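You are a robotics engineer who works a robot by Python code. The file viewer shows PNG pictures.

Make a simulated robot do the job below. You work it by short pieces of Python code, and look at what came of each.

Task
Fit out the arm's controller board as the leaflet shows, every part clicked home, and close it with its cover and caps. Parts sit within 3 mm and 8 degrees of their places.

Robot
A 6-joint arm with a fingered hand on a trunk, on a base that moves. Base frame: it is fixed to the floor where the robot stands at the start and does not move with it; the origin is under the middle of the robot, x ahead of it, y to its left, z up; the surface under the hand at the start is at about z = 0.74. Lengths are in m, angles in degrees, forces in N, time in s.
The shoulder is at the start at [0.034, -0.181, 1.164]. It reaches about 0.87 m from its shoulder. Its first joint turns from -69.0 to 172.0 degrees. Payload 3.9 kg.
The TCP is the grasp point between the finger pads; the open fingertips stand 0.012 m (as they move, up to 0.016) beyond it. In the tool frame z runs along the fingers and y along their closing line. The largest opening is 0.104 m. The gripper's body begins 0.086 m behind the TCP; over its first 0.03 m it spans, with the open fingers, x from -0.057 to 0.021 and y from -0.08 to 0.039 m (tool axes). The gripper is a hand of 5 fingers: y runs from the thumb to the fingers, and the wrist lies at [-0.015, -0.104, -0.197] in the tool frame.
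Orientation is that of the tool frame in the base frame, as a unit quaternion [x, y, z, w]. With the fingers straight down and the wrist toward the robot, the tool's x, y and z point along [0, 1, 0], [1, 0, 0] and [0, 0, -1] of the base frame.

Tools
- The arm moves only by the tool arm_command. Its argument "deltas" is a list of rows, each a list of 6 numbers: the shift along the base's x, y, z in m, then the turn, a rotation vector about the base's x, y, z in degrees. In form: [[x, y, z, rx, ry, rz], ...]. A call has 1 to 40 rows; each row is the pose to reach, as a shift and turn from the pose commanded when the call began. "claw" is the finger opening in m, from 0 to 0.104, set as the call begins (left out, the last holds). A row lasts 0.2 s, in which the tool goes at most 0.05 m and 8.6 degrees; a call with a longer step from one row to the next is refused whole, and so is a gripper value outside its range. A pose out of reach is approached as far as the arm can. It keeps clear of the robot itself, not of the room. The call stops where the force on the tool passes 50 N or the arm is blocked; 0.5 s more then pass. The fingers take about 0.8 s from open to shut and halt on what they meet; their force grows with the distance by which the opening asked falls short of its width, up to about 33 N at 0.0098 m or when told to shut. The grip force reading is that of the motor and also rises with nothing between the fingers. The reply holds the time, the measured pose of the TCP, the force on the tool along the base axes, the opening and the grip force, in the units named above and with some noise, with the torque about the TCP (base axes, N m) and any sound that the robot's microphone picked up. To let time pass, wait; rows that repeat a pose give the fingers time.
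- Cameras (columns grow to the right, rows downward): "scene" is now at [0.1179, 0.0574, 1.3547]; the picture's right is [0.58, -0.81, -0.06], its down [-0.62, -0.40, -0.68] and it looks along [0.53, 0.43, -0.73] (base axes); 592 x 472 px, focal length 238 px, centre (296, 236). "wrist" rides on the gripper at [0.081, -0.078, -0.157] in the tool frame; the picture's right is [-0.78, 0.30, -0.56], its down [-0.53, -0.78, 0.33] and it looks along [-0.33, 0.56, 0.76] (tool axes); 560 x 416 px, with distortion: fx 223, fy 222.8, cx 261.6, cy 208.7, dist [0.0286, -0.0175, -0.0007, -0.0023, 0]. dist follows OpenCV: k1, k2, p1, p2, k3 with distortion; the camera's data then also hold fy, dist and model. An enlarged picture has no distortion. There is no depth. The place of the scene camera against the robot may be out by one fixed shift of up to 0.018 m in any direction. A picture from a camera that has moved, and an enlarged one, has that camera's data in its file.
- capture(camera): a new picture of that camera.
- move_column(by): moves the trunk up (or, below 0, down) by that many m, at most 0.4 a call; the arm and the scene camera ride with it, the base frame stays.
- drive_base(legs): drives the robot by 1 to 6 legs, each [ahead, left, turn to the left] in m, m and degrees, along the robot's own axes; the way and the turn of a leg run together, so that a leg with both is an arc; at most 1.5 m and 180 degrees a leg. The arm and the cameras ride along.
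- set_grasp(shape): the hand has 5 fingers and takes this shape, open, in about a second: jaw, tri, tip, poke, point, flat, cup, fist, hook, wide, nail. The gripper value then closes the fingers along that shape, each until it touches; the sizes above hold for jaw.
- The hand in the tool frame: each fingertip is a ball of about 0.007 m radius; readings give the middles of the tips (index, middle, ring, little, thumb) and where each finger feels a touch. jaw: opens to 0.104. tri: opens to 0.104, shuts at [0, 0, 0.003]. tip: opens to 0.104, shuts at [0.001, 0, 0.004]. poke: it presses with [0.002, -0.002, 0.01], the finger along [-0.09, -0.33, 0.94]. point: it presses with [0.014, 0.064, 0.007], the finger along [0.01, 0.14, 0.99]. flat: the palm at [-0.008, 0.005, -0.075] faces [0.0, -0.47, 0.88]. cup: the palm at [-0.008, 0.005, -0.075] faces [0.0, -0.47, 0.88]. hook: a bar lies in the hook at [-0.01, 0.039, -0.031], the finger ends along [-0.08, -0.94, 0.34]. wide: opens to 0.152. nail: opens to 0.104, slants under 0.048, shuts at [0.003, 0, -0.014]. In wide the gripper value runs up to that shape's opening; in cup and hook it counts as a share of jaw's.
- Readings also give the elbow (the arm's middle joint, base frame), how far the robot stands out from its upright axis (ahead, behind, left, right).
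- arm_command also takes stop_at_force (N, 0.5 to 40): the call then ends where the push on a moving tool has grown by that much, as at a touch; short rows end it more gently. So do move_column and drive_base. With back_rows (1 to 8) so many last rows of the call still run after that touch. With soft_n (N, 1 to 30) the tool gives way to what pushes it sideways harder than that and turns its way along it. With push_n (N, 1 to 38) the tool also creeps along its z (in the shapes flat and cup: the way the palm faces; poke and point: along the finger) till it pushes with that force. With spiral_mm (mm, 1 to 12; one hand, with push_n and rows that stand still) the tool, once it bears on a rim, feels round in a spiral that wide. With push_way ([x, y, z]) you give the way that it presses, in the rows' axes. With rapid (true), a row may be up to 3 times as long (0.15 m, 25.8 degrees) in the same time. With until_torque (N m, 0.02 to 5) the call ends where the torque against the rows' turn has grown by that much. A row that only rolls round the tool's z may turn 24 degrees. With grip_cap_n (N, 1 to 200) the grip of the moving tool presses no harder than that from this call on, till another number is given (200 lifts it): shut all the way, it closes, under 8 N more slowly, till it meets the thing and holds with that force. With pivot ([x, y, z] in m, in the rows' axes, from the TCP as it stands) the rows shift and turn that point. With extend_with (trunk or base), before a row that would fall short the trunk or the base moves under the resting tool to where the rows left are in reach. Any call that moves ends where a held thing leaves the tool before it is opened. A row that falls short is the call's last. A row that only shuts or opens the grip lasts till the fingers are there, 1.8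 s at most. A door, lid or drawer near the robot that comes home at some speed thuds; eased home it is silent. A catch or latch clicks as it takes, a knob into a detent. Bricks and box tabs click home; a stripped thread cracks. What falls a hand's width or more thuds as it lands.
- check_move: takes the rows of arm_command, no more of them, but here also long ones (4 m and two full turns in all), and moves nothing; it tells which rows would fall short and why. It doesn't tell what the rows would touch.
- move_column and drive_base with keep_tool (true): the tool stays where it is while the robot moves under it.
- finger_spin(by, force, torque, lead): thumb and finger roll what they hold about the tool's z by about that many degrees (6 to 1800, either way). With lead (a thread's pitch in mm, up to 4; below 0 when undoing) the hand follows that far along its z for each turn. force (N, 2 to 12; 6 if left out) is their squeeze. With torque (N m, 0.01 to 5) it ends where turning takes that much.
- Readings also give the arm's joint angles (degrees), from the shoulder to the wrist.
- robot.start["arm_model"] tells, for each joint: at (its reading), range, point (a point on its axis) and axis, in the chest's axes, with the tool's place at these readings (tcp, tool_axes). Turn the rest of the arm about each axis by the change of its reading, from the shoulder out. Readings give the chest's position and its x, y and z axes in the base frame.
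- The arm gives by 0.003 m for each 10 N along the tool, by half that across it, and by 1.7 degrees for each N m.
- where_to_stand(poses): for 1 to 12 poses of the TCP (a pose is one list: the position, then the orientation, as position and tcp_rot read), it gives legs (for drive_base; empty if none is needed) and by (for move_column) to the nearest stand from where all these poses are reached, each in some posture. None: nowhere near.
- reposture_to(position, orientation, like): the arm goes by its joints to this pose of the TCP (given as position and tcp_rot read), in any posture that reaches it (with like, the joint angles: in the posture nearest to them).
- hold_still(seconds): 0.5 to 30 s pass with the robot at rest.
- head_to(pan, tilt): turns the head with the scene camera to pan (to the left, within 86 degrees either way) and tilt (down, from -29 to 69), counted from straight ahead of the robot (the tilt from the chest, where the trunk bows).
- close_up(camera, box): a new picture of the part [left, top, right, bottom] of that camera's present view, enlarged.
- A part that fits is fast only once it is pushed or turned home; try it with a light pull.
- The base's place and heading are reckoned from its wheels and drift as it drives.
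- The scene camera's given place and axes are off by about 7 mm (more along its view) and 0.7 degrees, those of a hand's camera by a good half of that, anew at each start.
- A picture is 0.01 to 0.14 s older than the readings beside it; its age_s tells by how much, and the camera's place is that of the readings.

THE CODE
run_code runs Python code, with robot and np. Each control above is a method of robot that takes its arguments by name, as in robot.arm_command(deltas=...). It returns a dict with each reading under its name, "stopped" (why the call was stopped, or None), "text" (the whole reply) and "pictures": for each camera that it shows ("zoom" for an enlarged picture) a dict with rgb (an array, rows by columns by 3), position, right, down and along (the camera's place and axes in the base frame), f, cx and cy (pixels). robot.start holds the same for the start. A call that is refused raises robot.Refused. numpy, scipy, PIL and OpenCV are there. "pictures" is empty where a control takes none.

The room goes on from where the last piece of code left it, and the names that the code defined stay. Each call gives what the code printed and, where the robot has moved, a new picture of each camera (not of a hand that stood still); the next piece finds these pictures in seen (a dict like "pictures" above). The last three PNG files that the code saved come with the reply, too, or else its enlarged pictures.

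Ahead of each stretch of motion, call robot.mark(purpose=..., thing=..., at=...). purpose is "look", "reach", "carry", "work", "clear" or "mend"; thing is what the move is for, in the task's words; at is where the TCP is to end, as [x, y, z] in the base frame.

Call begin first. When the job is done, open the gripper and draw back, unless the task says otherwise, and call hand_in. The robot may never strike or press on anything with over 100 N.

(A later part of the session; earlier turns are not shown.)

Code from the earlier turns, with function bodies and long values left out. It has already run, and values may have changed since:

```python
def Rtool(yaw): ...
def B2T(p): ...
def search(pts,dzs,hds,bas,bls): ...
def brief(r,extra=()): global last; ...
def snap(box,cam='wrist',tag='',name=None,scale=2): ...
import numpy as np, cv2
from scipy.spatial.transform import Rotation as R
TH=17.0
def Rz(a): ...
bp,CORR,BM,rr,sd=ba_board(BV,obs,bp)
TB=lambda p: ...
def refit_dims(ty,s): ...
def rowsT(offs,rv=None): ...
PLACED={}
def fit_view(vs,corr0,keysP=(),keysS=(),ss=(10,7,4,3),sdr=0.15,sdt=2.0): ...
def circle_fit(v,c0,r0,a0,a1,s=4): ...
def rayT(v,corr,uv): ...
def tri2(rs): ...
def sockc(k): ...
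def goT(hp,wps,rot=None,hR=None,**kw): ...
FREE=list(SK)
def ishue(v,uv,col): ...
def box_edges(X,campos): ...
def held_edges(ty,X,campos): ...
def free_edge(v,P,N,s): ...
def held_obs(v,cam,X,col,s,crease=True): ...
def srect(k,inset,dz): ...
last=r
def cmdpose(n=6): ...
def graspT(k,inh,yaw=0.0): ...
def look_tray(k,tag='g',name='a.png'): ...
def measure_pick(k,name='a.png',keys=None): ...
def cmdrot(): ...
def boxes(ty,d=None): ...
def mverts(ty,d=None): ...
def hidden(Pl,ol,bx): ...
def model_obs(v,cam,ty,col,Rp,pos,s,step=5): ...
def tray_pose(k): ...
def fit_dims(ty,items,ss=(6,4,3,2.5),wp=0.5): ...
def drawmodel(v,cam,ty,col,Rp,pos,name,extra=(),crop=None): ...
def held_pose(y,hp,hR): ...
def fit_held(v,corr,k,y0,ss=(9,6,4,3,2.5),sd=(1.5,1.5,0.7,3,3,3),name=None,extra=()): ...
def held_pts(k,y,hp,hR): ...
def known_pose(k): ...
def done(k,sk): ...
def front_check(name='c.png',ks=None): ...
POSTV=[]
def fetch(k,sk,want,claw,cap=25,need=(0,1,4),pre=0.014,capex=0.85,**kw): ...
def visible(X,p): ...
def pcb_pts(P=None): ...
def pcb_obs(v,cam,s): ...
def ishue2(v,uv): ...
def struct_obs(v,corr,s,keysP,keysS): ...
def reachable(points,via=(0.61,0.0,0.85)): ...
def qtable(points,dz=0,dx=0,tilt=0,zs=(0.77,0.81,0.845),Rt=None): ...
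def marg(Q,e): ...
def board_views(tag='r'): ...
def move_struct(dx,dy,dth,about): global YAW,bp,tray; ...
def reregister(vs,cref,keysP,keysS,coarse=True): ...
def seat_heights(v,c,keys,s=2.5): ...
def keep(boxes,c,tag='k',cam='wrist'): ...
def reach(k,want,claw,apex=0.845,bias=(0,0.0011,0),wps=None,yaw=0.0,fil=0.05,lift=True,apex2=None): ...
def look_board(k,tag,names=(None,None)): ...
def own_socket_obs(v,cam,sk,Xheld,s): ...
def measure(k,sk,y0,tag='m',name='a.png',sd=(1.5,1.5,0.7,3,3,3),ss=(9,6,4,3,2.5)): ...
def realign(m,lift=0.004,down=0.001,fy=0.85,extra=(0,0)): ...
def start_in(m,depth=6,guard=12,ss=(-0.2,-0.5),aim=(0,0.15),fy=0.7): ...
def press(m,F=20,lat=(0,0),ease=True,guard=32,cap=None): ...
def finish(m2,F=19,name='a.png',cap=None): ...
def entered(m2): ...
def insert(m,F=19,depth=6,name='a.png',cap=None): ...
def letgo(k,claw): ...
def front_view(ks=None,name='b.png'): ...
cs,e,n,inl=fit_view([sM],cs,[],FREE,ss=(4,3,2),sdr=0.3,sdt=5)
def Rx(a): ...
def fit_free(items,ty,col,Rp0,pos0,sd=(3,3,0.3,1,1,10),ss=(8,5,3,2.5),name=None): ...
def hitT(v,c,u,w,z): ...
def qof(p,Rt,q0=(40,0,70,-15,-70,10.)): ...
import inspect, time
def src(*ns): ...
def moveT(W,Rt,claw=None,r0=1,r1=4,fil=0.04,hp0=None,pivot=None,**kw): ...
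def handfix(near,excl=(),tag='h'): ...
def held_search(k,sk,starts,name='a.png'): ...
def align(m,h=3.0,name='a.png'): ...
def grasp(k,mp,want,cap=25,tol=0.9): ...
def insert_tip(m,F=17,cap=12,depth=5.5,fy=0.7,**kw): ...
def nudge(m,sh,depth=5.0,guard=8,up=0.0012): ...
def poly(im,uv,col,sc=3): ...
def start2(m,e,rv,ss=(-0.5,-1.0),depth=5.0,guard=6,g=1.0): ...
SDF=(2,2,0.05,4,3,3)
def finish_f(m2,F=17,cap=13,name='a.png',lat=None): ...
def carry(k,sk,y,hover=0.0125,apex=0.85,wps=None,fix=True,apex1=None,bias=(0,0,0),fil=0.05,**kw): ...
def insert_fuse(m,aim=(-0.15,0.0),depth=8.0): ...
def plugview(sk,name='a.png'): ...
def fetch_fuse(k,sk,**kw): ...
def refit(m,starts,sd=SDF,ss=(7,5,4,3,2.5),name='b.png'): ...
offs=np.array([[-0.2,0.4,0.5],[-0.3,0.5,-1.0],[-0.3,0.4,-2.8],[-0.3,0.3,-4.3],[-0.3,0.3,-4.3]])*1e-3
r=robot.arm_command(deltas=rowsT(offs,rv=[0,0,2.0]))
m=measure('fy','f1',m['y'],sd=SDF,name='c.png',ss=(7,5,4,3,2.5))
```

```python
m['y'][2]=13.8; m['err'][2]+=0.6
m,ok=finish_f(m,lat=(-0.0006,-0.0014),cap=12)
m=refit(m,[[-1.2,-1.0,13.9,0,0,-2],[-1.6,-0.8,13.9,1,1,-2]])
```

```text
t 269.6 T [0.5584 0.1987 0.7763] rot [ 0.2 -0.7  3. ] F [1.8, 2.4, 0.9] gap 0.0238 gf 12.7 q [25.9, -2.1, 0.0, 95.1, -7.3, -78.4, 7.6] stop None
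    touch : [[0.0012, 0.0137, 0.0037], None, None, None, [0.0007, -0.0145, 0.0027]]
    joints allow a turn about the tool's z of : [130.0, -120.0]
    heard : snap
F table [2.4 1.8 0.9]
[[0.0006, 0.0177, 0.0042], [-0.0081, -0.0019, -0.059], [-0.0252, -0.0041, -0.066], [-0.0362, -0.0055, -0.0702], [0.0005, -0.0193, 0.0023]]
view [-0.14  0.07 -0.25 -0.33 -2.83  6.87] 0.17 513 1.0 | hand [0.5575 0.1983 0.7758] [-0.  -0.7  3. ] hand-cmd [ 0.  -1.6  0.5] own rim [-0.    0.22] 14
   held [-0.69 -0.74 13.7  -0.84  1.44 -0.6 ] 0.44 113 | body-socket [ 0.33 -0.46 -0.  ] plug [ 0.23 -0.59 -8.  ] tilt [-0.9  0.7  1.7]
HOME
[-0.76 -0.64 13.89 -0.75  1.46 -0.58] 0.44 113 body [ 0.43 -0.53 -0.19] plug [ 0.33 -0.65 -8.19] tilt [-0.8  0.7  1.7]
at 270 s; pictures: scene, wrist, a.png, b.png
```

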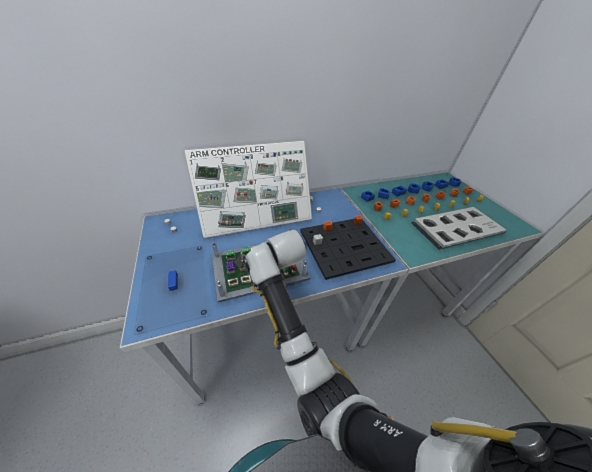

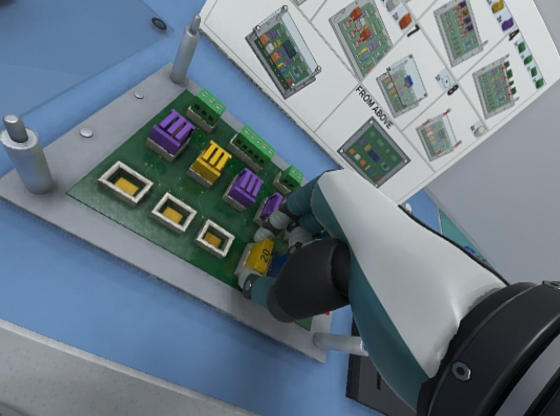

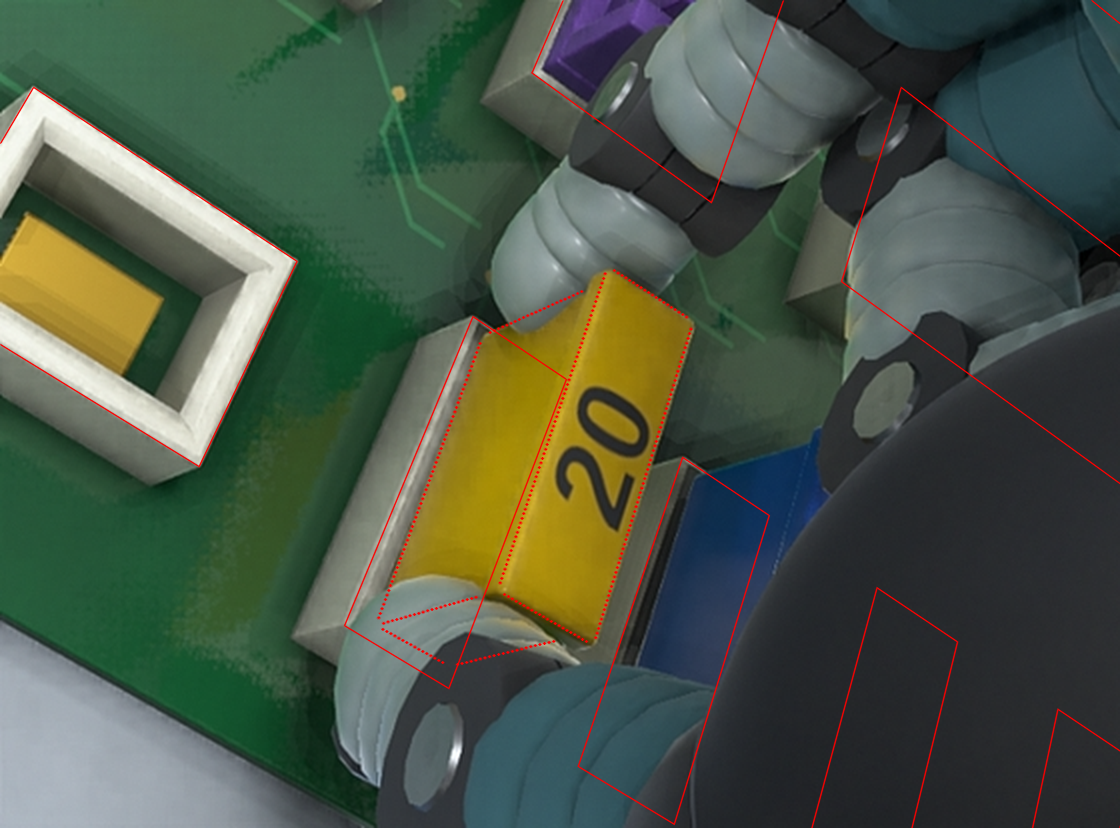

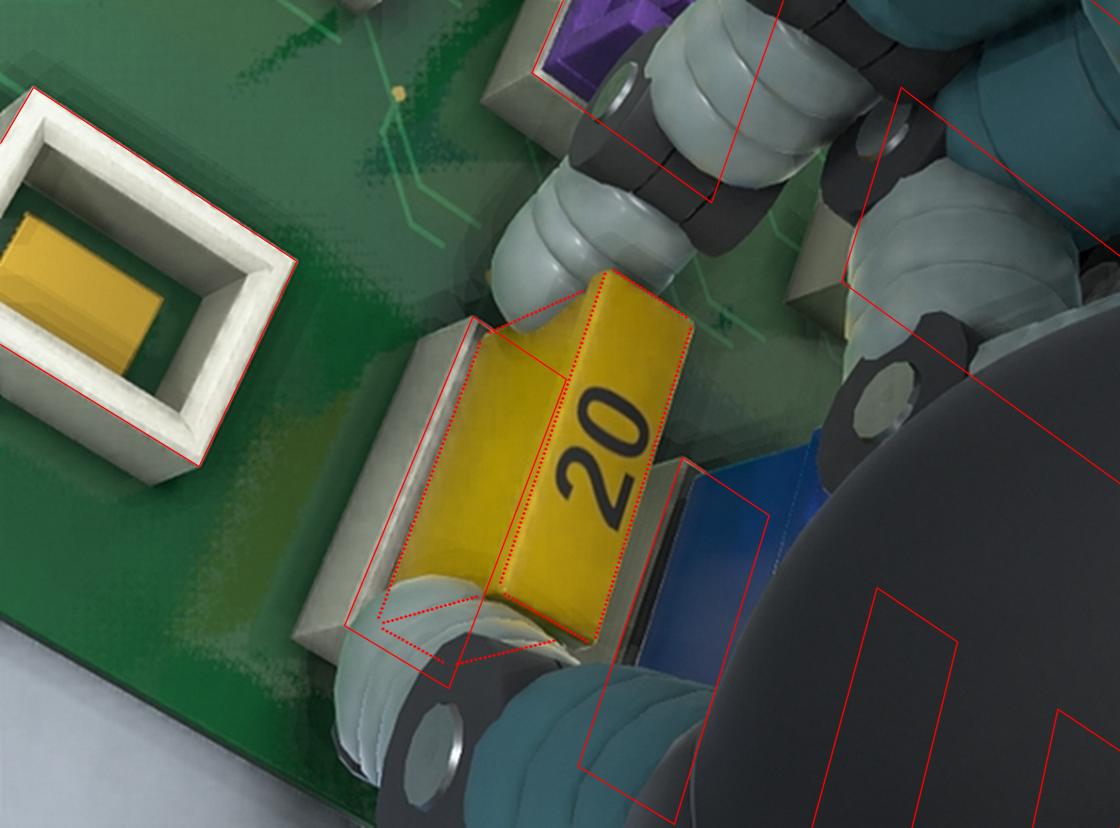

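```python
r=letgo('fy',0.038); done('fy','f1')
assert not last.get('touch') or not any(last['touch'])
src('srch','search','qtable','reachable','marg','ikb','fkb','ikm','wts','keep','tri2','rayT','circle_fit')
```

```text
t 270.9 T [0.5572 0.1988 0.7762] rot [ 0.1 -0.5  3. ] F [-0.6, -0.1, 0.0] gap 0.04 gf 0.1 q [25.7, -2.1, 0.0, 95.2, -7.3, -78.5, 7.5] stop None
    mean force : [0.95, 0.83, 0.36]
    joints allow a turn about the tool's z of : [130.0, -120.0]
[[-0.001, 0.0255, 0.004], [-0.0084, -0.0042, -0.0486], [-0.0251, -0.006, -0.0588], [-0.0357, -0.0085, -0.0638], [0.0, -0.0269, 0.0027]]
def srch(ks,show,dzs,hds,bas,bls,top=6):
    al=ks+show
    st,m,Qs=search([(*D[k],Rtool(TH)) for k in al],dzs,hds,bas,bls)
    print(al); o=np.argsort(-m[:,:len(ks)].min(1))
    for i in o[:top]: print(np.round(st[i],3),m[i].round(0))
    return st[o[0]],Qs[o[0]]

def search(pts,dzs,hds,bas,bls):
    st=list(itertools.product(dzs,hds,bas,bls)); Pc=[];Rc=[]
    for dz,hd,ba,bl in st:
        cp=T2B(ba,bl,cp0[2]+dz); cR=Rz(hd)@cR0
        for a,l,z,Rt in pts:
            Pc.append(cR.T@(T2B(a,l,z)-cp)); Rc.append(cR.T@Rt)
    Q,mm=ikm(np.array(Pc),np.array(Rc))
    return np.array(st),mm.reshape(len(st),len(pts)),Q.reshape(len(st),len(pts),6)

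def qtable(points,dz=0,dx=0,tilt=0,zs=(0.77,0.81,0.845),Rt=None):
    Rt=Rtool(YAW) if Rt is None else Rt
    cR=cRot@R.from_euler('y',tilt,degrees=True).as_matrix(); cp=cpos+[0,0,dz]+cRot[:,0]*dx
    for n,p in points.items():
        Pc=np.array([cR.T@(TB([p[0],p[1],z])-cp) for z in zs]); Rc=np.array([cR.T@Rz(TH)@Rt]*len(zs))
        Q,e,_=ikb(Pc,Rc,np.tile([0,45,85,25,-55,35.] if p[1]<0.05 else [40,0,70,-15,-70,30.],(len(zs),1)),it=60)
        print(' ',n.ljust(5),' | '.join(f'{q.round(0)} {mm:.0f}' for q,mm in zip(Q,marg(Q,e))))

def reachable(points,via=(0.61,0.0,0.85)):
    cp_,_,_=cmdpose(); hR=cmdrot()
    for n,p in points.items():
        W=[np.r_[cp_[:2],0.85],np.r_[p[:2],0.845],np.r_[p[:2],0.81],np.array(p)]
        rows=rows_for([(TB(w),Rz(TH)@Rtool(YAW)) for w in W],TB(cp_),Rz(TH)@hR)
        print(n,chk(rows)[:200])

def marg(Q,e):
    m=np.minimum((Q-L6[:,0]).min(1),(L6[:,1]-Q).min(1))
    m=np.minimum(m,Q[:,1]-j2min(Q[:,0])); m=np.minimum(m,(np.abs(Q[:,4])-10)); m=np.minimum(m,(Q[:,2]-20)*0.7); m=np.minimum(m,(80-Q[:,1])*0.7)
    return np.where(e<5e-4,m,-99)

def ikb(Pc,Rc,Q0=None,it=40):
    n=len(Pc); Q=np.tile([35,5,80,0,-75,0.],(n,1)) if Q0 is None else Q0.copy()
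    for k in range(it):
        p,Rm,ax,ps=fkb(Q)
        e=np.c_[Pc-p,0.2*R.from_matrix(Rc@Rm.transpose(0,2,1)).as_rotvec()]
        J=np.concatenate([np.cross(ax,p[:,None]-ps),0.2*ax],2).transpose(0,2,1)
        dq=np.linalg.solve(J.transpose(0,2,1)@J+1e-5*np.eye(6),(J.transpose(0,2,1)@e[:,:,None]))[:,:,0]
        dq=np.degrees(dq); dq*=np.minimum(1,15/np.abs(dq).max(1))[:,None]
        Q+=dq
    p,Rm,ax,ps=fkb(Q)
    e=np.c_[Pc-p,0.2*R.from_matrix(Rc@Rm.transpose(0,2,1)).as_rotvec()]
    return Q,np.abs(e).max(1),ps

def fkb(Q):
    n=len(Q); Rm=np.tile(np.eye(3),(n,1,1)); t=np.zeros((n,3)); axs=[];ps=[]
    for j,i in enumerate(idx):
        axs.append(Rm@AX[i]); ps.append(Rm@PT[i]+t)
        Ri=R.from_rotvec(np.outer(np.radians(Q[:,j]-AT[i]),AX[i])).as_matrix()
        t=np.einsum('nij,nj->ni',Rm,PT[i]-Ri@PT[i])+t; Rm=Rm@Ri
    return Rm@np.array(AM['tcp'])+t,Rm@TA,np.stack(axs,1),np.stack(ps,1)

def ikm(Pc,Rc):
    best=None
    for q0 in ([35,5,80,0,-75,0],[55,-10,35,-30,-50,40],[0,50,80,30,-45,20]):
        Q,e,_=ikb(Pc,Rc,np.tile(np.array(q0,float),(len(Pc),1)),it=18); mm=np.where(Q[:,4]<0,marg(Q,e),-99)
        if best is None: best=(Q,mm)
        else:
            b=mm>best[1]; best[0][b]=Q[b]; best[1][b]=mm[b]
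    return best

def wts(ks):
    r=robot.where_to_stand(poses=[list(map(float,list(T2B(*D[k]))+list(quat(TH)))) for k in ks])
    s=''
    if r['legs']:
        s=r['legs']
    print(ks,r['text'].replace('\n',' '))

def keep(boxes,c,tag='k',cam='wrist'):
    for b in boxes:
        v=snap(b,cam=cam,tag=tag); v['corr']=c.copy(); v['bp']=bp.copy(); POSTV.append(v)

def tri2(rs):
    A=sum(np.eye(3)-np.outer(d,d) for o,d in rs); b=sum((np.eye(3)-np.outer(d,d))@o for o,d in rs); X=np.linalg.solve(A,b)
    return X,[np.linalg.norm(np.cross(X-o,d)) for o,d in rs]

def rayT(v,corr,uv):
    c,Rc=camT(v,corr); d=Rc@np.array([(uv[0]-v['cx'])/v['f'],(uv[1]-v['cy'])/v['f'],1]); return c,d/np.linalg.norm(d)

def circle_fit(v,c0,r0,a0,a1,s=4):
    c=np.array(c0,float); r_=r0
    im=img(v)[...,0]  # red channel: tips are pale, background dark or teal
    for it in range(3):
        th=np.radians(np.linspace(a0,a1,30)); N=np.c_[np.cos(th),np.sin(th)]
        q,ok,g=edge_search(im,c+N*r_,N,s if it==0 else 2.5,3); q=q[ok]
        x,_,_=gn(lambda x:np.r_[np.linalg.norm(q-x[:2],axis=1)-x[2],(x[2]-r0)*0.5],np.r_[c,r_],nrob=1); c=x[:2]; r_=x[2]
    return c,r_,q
at 271 s; pictures: scene, wrist
```

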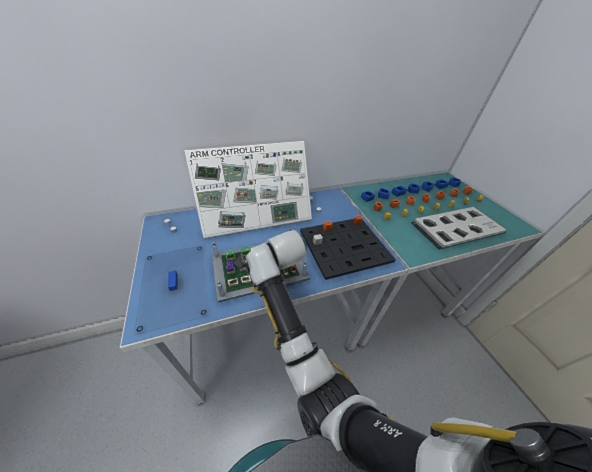

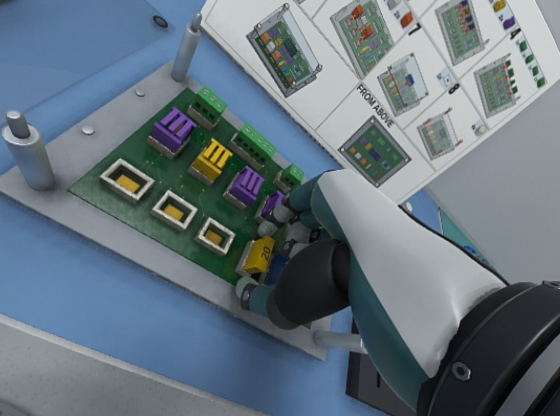

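```python
zc=snap([122,240,222,340],cam='scene',tag='cov',name='a.png')
zl=snap([150,208,200,244],cam='scene',tag='capL',name='b.png')
zr=snap([295,186,345,222],cam='scene',tag='capR',name='c.png')
SC2=dict(cov=zc,capL=zl,capR=zr); print(cs,CORR.keys(),len(POSTV),[(v['cam'],v['tag']) for v in POSTV])
print([(j['range']) for j in robot.start['arm_model']['joints']] if isinstance(robot.start['arm_model'],dict) and 'joints' in robot.start['arm_model'] else robot.start['arm_model'])
```

```text
[ -0.4234  -0.2186  -0.5888 -11.1814  -1.6003  13.2148] dict_keys(['w', 's0', 's1', 'v1', 'v2', 'v3', 'v4', 'v5', 'v6', 'v7', 's2']) 16 [('wrist', 'k'), ('wrist', 'k'), ('wrist', 'k'), ('wrist', 'k'), ('wrist', 'k'), ('wrist', 'k'), ('wrist', 'k'), ('wrist', 'k'), ('wrist', 'k'), ('wrist', 'k'), ('wrist', 'k'), ('wrist', 'k'), ('wrist', 'k'), ('wrist', 'k'), ('wrist', 'k'), ('wrist', 'k')]
{'at': [56.29, -10.1, 0.0, 100.07, -10.77, -113.9, -1.92], 'range': [[-66.0, 170.0], [-23.0, 147.0], [0.0, 0.0], [2.0, 144.0], [-164.0, 164.0], [-115.0, 115.0], [-172.0, 172.0]], 'point': [[0.0374, -0.1097, 0.0011], [0.0374, -0.1794, 0.0012], [0.1188, -0.1621, -0.0529], [0.3253, -0.1217, -0.1542], [0.3912, -0.1194, -0.0771], [0.4723, -0.1872, 0.1103], [0.5094, -0.1873, 0.0697]], 'axis': [[-0.0001, -1.0, 0.0016], [-0.5531, -0.0012, -0.8331], [0.0, 0.0, 0.0], [0.1459, -0.9847, -0.0954], [0.4011, -0.0293, 0.9155], [-0.0256, -0.9995, -0.0207], [0.6747, -0.002, -0.7381]], 'slides': [False, False, False, False, False, False, False], 'tcp': [0.595, -0.1726, -0.0762], 'tool_axes': [[0.0009, 1.0, -0.0019], [0.9955, -0.0007, 0.0946], [0.0946, -0.002, -0.9955]]}
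at 271 s; pictures: a.png, b.png, c.png
```

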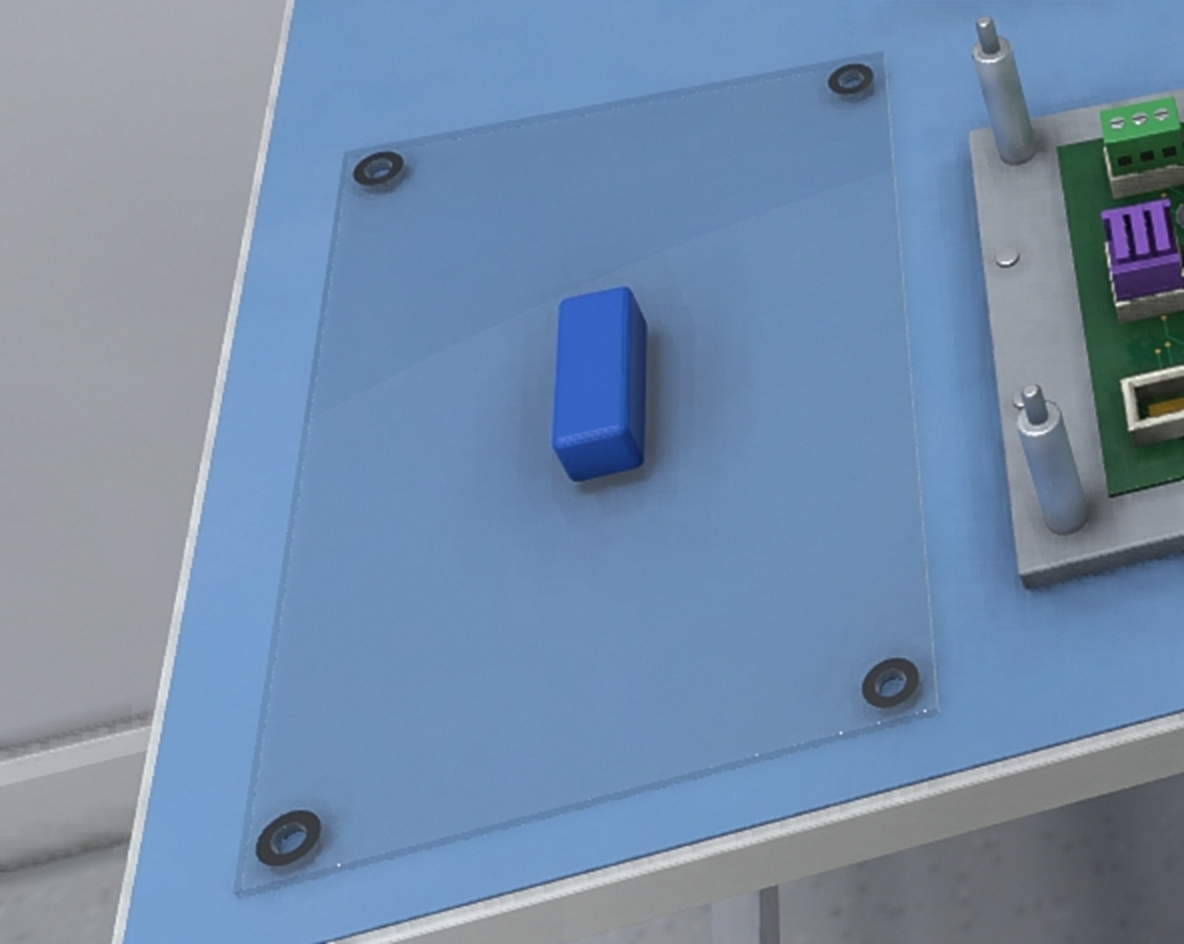

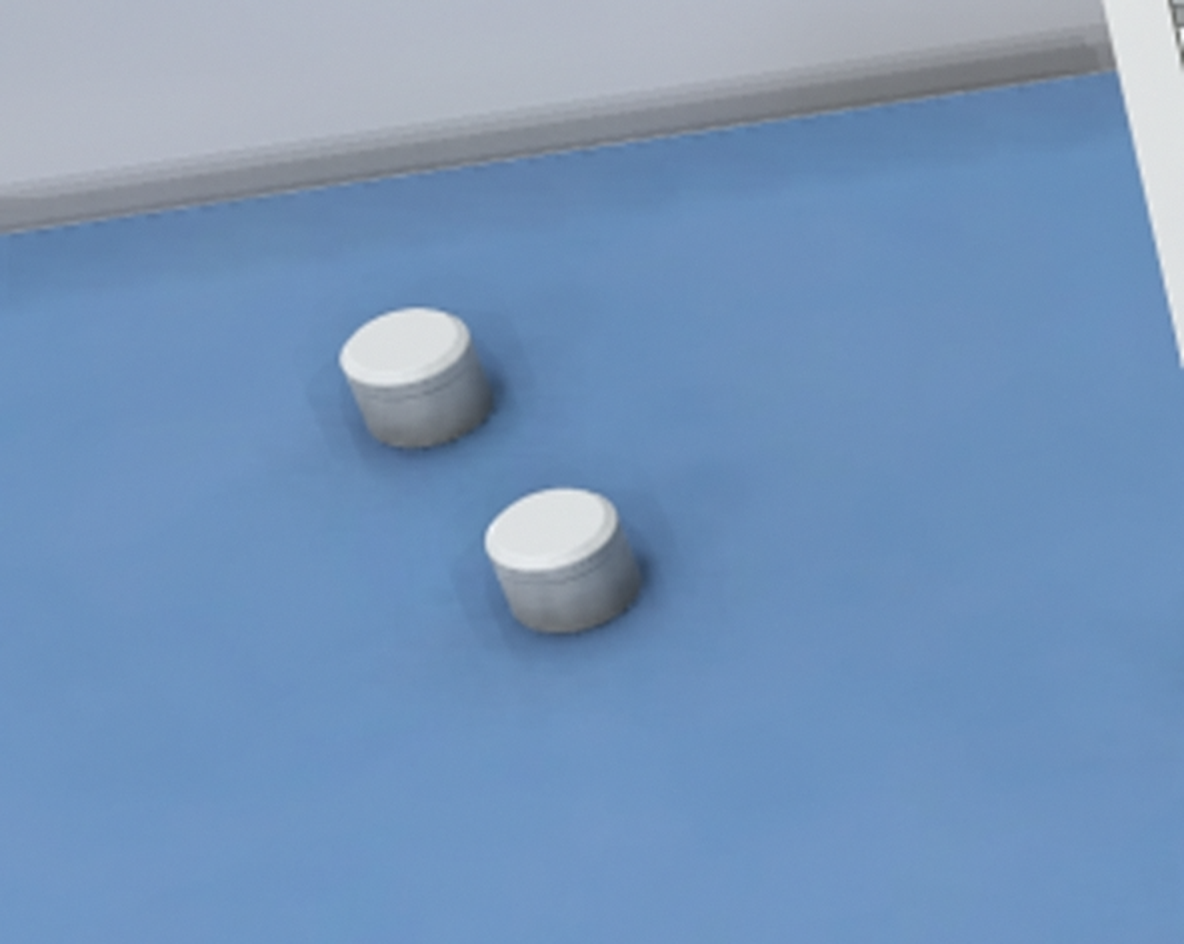

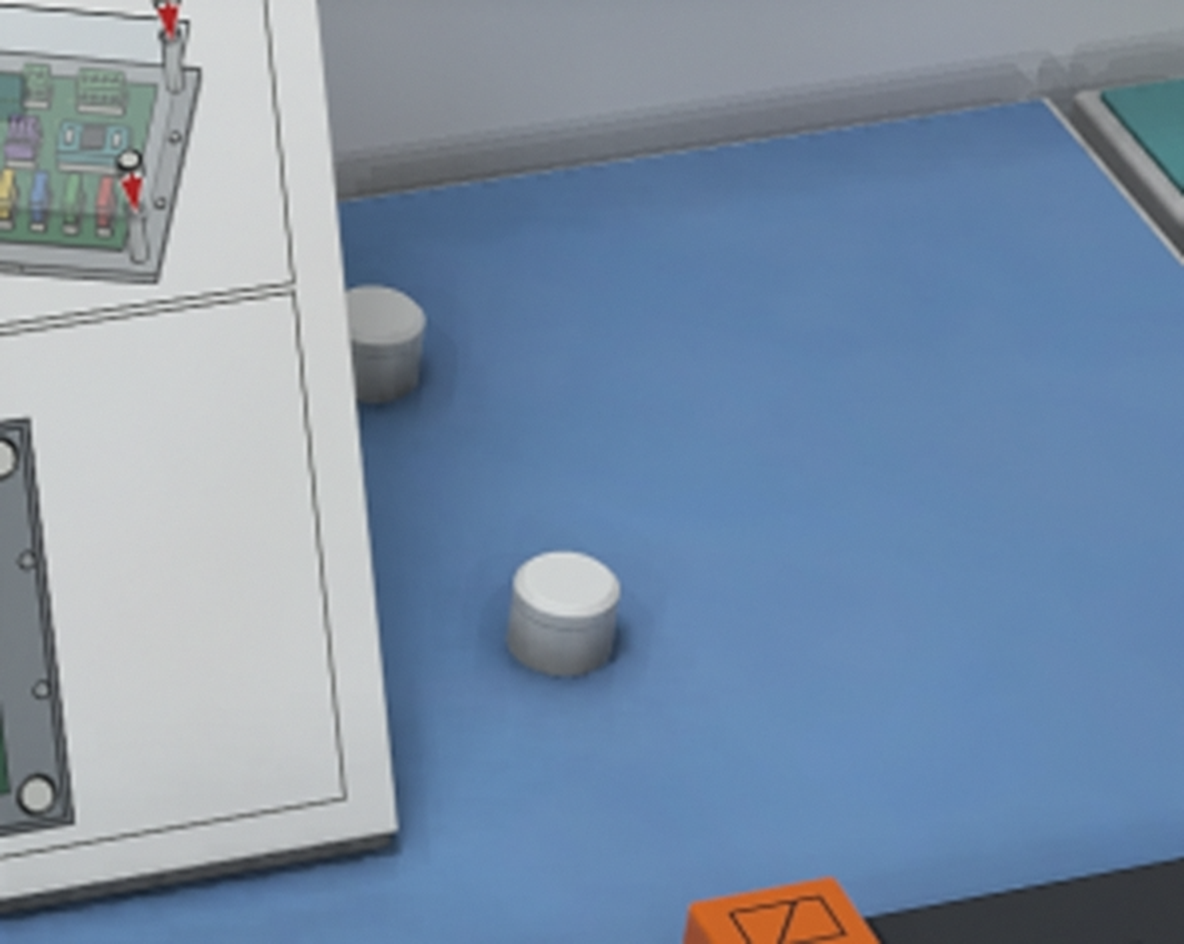

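```python
vb=front_view(name=None); cs2,e,n,inl=fit_view([vb],cs,[j for j in PLACED if j in('p1','yd','t3','t5','fr')],FREE,ss=(5,3,2.5),sdt=1.0,sdr=0.05); print(cs2.round(2),e,n,inl)
H=lambda v,u,w,z:hitT(v,cs2,u,w,z)
for z in (0.745,0.747):
    rg=np.array([H(zc,*p,z) for p in ((378,168),(850,79),(890,683),(288,838))]); print(z,rg.round(4),np.linalg.norm(rg-np.roll(rg,1,0),axis=1).round(4),rg.mean(0))
print('corners',np.array([H(zc,*p,0.745) for p in ((344,152),(884,52),(938,712),(236,893))]).round(4))
print('handle bottom front',H(zc,574,483,0.745),H(zc,644,466,0.745),H(zc,648,325,0.745))
for z in (0.765,0.769): print('handle top',np.array([H(zc,*p,z) for p in ((559,298),(629,285),(628,426),(553,441))]).round(4))
print('pins',H(zc,986,22,0.814),H(zc,1031,391,0.814),'post feet',H(zc,1016,152,0.7515),H(zc,1065,520,0.7515))
for v,pt,pb in ((zl,(405,345),(428,408)),(zl,(552,528),(575,590)),(zr,(566,584),(563,642)),(zr,(375,314),(372,376))):
    b=H(v,*pb,0.741); print('cap foot',b.round(4),'top',H(v,*pt,0.755).round(4),H(v,*pt,0.757).round(4))
print('dia',np.linalg.norm(H(zr,514,586,0.756)-H(zr,620,590,0.756)))
print('leaflet foot',H(zr,398,848,0.741),'table back',H(zr,345,203,0.741),H(zr,1045,100,0.741),H(zl,0,235,0.741))
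zz=snap([180,135,330,245],cam='scene',name='a.png'); SC2['leaf']=zz
```

```text
[ -0.44  -0.23  -0.62 -11.41  -1.74  13.49] 0.3523185414094605 218 0.9587155963302753
0.745 [[0.7382 0.5592 0.745 ]
 [0.7402 0.4037 0.745 ]
 [0.4882 0.4002 0.745 ]
 [0.4862 0.5557 0.745 ]] [0.252  0.1555 0.2521 0.1556] [0.6132 0.4797 0.745 ]
0.747 [[0.7361 0.5583 0.747 ]
 [0.7381 0.4033 0.747 ]
 [0.4869 0.3998 0.747 ]
 [0.4849 0.5548 0.747 ]] [0.2512 0.155  0.2512 0.155 ] [0.6115 0.479  0.747 ]
corners [[0.7492 0.571  0.745 ]
 [0.7512 0.3914 0.745 ]
 [0.475  0.3876 0.745 ]
 [0.4736 0.5665 0.745 ]]
handle bottom front [0.5845 0.4891 0.745 ] [0.5852 0.469  0.745 ] [0.6422 0.4695 0.745 ]
handle top [[0.6433 0.4906 0.765 ]
 [0.6429 0.4698 0.765 ]
 [0.5858 0.4682 0.765 ]
 [0.5861 0.4893 0.765 ]]
handle top [[0.6396 0.4893 0.769 ]
 [0.6393 0.4686 0.769 ]
 [0.5825 0.467  0.769 ]
 [0.5829 0.4879 0.769 ]]
pins [0.6835 0.3474 0.814 ] [0.5273 0.3459 0.814 ] post feet [0.6818 0.3485 0.7515] [0.5251 0.3465 0.7515]
cap foot [0.912 0.513 0.741] top [0.9108 0.5123 0.755 ] [0.9081 0.5115 0.757 ]
cap foot [0.86   0.4891 0.741 ] top [0.8586 0.4884 0.755 ] [0.8561 0.4878 0.757 ]
cap foot [ 0.8398 -0.083   0.741 ] top [ 0.8388 -0.0815  0.755 ] [ 0.8363 -0.0802  0.757 ]
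cap foot [ 0.927  -0.0788  0.741 ] top [ 0.9273 -0.0782  0.755 ] [ 0.9245 -0.0769  0.757 ]
dia 0.0189915435621237
leaflet foot [ 0.7922 -0.033   0.741 ] table back [ 0.9847 -0.0948  0.741 ] [ 0.9868 -0.2498  0.741 ] [0.9761 0.582  0.741 ]
at 271 s; pictures: a.png
```

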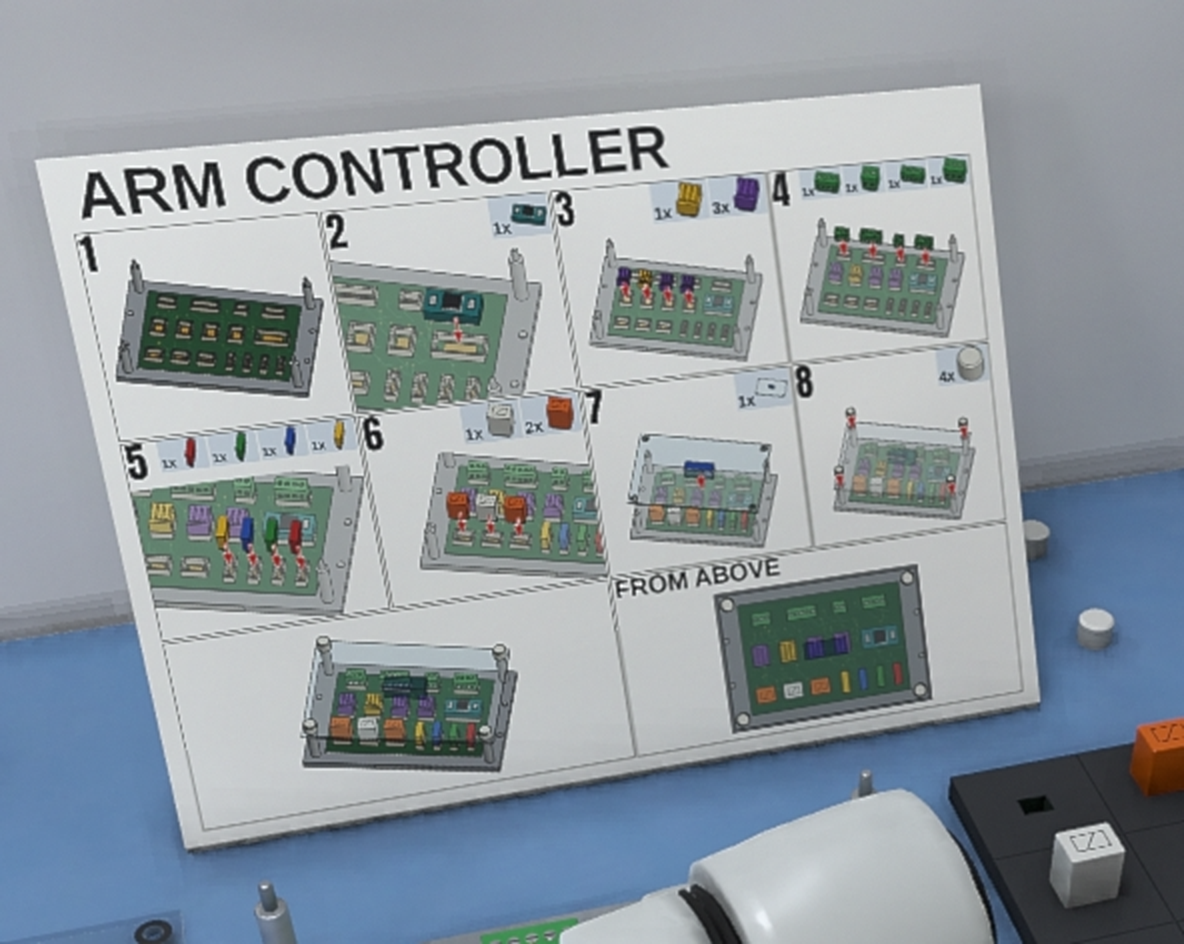

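```python
o,d=rayT(zz,cs2,((980+.5)/2-.5,(85+.5)/2-.5)); print('leaflet top right',o+d*(-0.031-o[1])/d[1])
print('leaflet foot left',H(zz,186,850,0.741),'right',H(zz,1040,708,0.741))
def S2(poses,dzs,hds,bas,bls):
    st,mm,Q=search([(p[0],p[1],p[2],Rz(TH)@Rt) for p,Rt in poses],dzs,hds,bas,bls); return st,mm,Q
REL=[((0.649,0.0,0.778),Rtool(.7)),((0.7095,-0.065,0.778),Rtool(.7)),((0.711,-0.197,0.778),Rtool(.7)),((0.711,-0.19,0.83),Rtool(.7)),((0.555,0.310,0.783),Rtool(.7)),((0.555,0.30,0.85),Rtool(.7)),((0.556,0.234,0.783),Rtool(.7))]
COVG={y:[((0.613,0.480,0.757),Rtool(y)),((0.613,0.47,0.85),Rtool(y))] for y in (-90,0,90)}
COVP={y:[((0.604,0.221,0.81),Rtool(y)),((0.604,0.23,0.855),Rtool(y))] for y in (-90,0,90)}
t0=time.time()
allp=REL+sum(COVG.values(),[])+sum(COVP.values(),[])
st,mm,Q=S2(allp,[0.0,-0.1],[10,25,40,55,70,85],np.arange(-0.12,0.121,0.04),np.arange(0.0,0.61,0.06)); print(time.time()-t0)
rel=mm[:,:7].min(1); cg={y:mm[:,7+2*i:9+2*i].min(1) for i,y in enumerate((-90,0,90))}; cpl={y:mm[:,13+2*i:15+2*i].min(1) for i,y in enumerate((-90,0,90))}
for i in np.argsort(-rel)[:6]: print('rel',st[i].round(2),mm[i].round(0))
for a,b in ((-90,0),(90,0),(0,90),(0,-90)):
    s=np.minimum(cg[a],cpl[b]); print('cover',a,b)
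    for i in np.argsort(-s)[:3]: print('   ',st[i].round(2),s[i].round(0))
    s2=np.minimum(s,rel); i=np.argmax(s2); print('    with relays',st[i].round(2),s2[i].round(0))
```

```text
leaflet top right [ 0.9398 -0.031   1.006 ]
leaflet foot left [0.7948 0.3883 0.741 ] right [ 0.7924 -0.0327  0.741 ]
18.447686910629272
rel [-0.1  55.   -0.12  0.12] [ 24.  23.  15.  15.  15.  17.  22. -99. -99. -99. -99. -99. -99. -99. -99.  24.  19.  17.  13.]
rel [-0.1  55.   -0.12  0.06] [ 32.  28.  19.  18.  12.  13.  16. -99. -99. -99. -99. -99. -99. -99. -99.  23.  23.  18.  18.]
rel [ 0.   55.   -0.12  0.06] [ 34.  19.  11.  20.  11.  12.  15. -99. -99. -99. -99. -99. -99. -99. -99.  21.  21.   5.  12.]
rel [-0.1  55.   -0.12  0.  ] [ 31.  26.  23.  22.  10.  11.  12. -99. -99. -99. -99. -99. -99. -99. -99.  19.  20. -99. -99.]
rel [ 0.   55.   -0.08  0.18] [ 18.  19.  11.  10.  13.  15.  21. -99. -99. -99.  12. -99. -99.   4.  -1.  29.  24.  24.  19.]
rel [ 0.   55.   -0.08  0.12] [ 26.  24.  15.  11.   8.  10.  15. -99. -99. -99. -99. -99. -99. -99.  -3.  22.  22.  24.  19.]
cover -90 0
    [ 0.   40.   -0.08  0.6 ] 5.0
    [ 0.  25.   0.   0.6] 5.0
    [ 0.   40.   -0.04  0.48] 2.0
    with relays [-0.1  25.    0.08  0.36] -27.0
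cover 90 0
    [ 0.   55.   -0.04  0.3 ] 20.0
    [ 0.   55.   -0.04  0.24] 19.0
    [ 0.   40.   -0.04  0.36] 18.0
    with relays [-0.1 40.   0.   0.3] -1.0
cover 0 90
    [ 0.   55.   -0.12  0.36] 19.0
    [ 0.   55.   -0.12  0.3 ] 17.0
    [ 0.   55.   -0.08  0.3 ] 16.0
    with relays [-0.1  55.   -0.08  0.18] 2.0
cover 0 -90
    [ 0.   55.   -0.12  0.6 ] 14.0
    [ 0.   40.   -0.08  0.6 ] 13.0
    [ 0.   25.   -0.04  0.6 ] 10.0
    with relays [-0.1  40.   -0.04  0.18] -9.0
at 271 s; pictures: none, as the robot has not moved
```

```python
def group_search(groups,dzs,hds,bas,bls):
    """groups: name -> {option: [poses]}; returns stands and per group best margin and option"""
    poses=[];ix={}
    for g,op in groups.items():
        for o,ps in op.items(): ix[g,o]=list(range(len(poses),len(poses)+len(ps))); poses+=ps
    st,mm,Q=S2(poses,dzs,hds,bas,bls); res={}
    for g,op in groups.items():
        A=np.stack([mm[:,ix[g,o]].min(1) for o in op],1); res[g]=(A.max(1),np.array(list(op))[A.argmax(1)])
    return st,res
def opts(p,zs,yaws): return {y:[((p[0],p[1],z),Rtool(y)) for z in zs] for y in yaws}
CAPS=dict(L1=(0.860,0.489),L2=(0.912,0.513),R1=(0.840,-0.083),R2=(0.927,-0.079))
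POSTS=dict(BL=(0.683,0.348),FL=(0.527,0.346),BR=(0.684,0.096),FR=(0.528,0.094))
G=dict(cg={90:COVG[90]},cp={0:COVP[0]},L1=opts(CAPS['L1'],(0.752,),(-20,15)),L2=opts(CAPS['L2'],(0.752,),(-20,0,25)),BL=opts(POSTS['BL'],(0.82,),(0,40)),FL=opts(POSTS['FL'],(0.82,),(0,40,80)))
t0=time.time(); st,res=group_search(G,[0.0,-0.1,-0.2],[40,55,70,85],np.arange(0.0,0.161,0.04),np.arange(0.3,0.67,0.06)); print(time.time()-t0)
def top(st,res,ks,n=6):
    s=np.min([res[k][0] for k in ks],0); print(ks)
    for i in np.argsort(-s)[:n]: print('  ',st[i].round(2),{k:(int(res[k][0][i]),int(res[k][1][i])) for k in res})
top(st,res,list(G)); top(st,res,['L1','L2','BL','FL'])
```

```text
5.918687343597412
['cg', 'cp', 'L1', 'L2', 'BL', 'FL']
   [ 0.   55.    0.16  0.3 ] {'cg': (3, 90), 'cp': (-6, 0), 'L1': (18, 15), 'L2': (7, 25), 'BL': (16, 40), 'FL': (-4, 80)}
   [-0.1  40.    0.16  0.36] {'cg': (-17, 90), 'cp': (-12, 0), 'L1': (8, 15), 'L2': (11, 25), 'BL': (1, 40), 'FL': (-8, 80)}
   [-0.2  40.    0.16  0.3 ] {'cg': (-22, 90), 'cp': (-26, 0), 'L1': (6, 15), 'L2': (-2, 25), 'BL': (-7, 0), 'FL': (-29, 40)}
   [-0.2  85.    0.12  0.42] {'cg': (-99, 90), 'cp': (-99, 0), 'L1': (-99, -20), 'L2': (-99, -20), 'BL': (-99, 0), 'FL': (-99, 0)}
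   [-0.2  85.    0.12  0.48] {'cg': (-99, 90), 'cp': (-99, 0), 'L1': (-99, -20), 'L2': (-99, -20), 'BL': (-99, 0), 'FL': (-99, 0)}
   [-0.2  85.    0.12  0.54] {'cg': (-99, 90), 'cp': (-99, 0), 'L1': (-99, -20), 'L2': (-99, -20), 'BL': (-99, 0), 'FL': (-99, 0)}
['L1', 'L2', 'BL', 'FL']
   [ 0.   40.    0.16  0.42] {'cg': (-2, 90), 'cp': (-99, 0), 'L1': (12, 15), 'L2': (9, 25), 'BL': (18, 40), 'FL': (-1, 80)}
   [ 0.   55.    0.12  0.36] {'cg': (14, 90), 'cp': (-99, 0), 'L1': (26, 15), 'L2': (-4, 25), 'BL': (19, 0), 'FL': (-3, 40)}
   [ 0.   55.    0.16  0.3 ] {'cg': (3, 90), 'cp': (-6, 0), 'L1': (18, 15), 'L2': (7, 25), 'BL': (16, 40), 'FL': (-4, 80)}
   [ 0.   55.    0.12  0.42] {'cg': (16, 90), 'cp': (-99, 0), 'L1': (31, 15), 'L2': (14, 25), 'BL': (16, 0), 'FL': (-5, 0)}
   [ 0.   40.    0.16  0.48] {'cg': (8, 90), 'cp': (-99, 0), 'L1': (18, 15), 'L2': (18, 25), 'BL': (17, 40), 'FL': (-6, 0)}
   [ 0.   55.    0.16  0.36] {'cg': (11, 90), 'cp': (-99, 0), 'L1': (22, 15), 'L2': (20, 25), 'BL': (15, 0), 'FL': (-6, 40)}
at 271 s; pictures: none, as the robot has not moved
```

```python
G2=dict(R1=opts(CAPS['R1'],(0.752,),(0,25,50)),R2=opts(CAPS['R2'],(0.752,),(0,25,50)),BR=opts(POSTS['BR'],(0.82,),(0,40,80)),FR=opts(POSTS['FR'],(0.82,),(0,40,80)))
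t0=time.time(); st2,res2=group_search(G2,[0.0,-0.1,-0.2],[25,40,55,70,85],np.arange(0.0,0.161,0.04),np.arange(-0.24,0.19,0.06)); print(time.time()-t0)
top(st2,res2,list(G2),10)
r=robot.where_to_stand(poses=[[float(x) for x in np.r_[TB([p[0],p[1],z]),R.from_matrix(Rz(TH)@Rtool(y)).as_quat()]] for p,z,y in ((CAPS['R2'],0.752,20),(CAPS['R1'],0.752,20),(POSTS['BR'],0.82,20),(POSTS['FR'],0.82,30))]); print(r['text'])
r=robot.where_to_stand(poses=[[float(x) for x in np.r_[TB([p[0],p[1],z]),R.from_matrix(Rz(TH)@Rtool(y)).as_quat()]] for p,z,y in ((CAPS['L2'],0.752,15),(CAPS['L1'],0.752,15),(POSTS['BL'],0.82,20),(POSTS['FL'],0.82,30))]); print(r['text'])
z=snap([180,380,420,472],cam='scene',name='a.png')
```

```text
6.916477203369141
['R1', 'R2', 'BR', 'FR']
   [ 0.   85.    0.12 -0.24] {'R1': (21, 0), 'R2': (24, 0), 'BR': (29, 40), 'FR': (19, 80)}
   [ 0.   85.    0.08 -0.24] {'R1': (22, 0), 'R2': (13, 25), 'BR': (33, 40), 'FR': (23, 80)}
   [ 0.   70.    0.08 -0.12] {'R1': (27, 0), 'R2': (13, 0), 'BR': (32, 80), 'FR': (15, 80)}
   [-0.1  85.    0.08 -0.24] {'R1': (12, 0), 'R2': (20, 0), 'BR': (22, 80), 'FR': (14, 80)}
   [ 0.   85.    0.08 -0.18] {'R1': (12, 0), 'R2': (20, 0), 'BR': (25, 40), 'FR': (15, 40)}
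   [ 0.   70.    0.12 -0.12] {'R1': (26, 0), 'R2': (28, 0), 'BR': (31, 80), 'FR': (10, 80)}
   [ 0.   85.    0.16 -0.24] {'R1': (20, 0), 'R2': (22, 0), 'BR': (30, 80), 'FR': (8, 80)}
   [ 0.   70.    0.08 -0.06] {'R1': (20, 0), 'R2': (18, 0), 'BR': (30, 40), 'FR': (8, 80)}
   [-0.1  70.    0.08 -0.12] {'R1': (21, 0), 'R2': (25, 0), 'BR': (21, 80), 'FR': (7, 80)}
   [-0.2  85.    0.04 -0.24] {'R1': (12, 0), 'R2': (10, 25), 'BR': (16, 80), 'FR': (7, 80)}
legs: [[0.075, -0.225, 0.0], [0.0, 0.0, 15.0]]
by: -0.2
legs: [[0.675, 0.45, 0.0], [0.0, 0.0, -60.0]]
by: -0.1
at 271 s; pictures: scene, wrist, a.png
```

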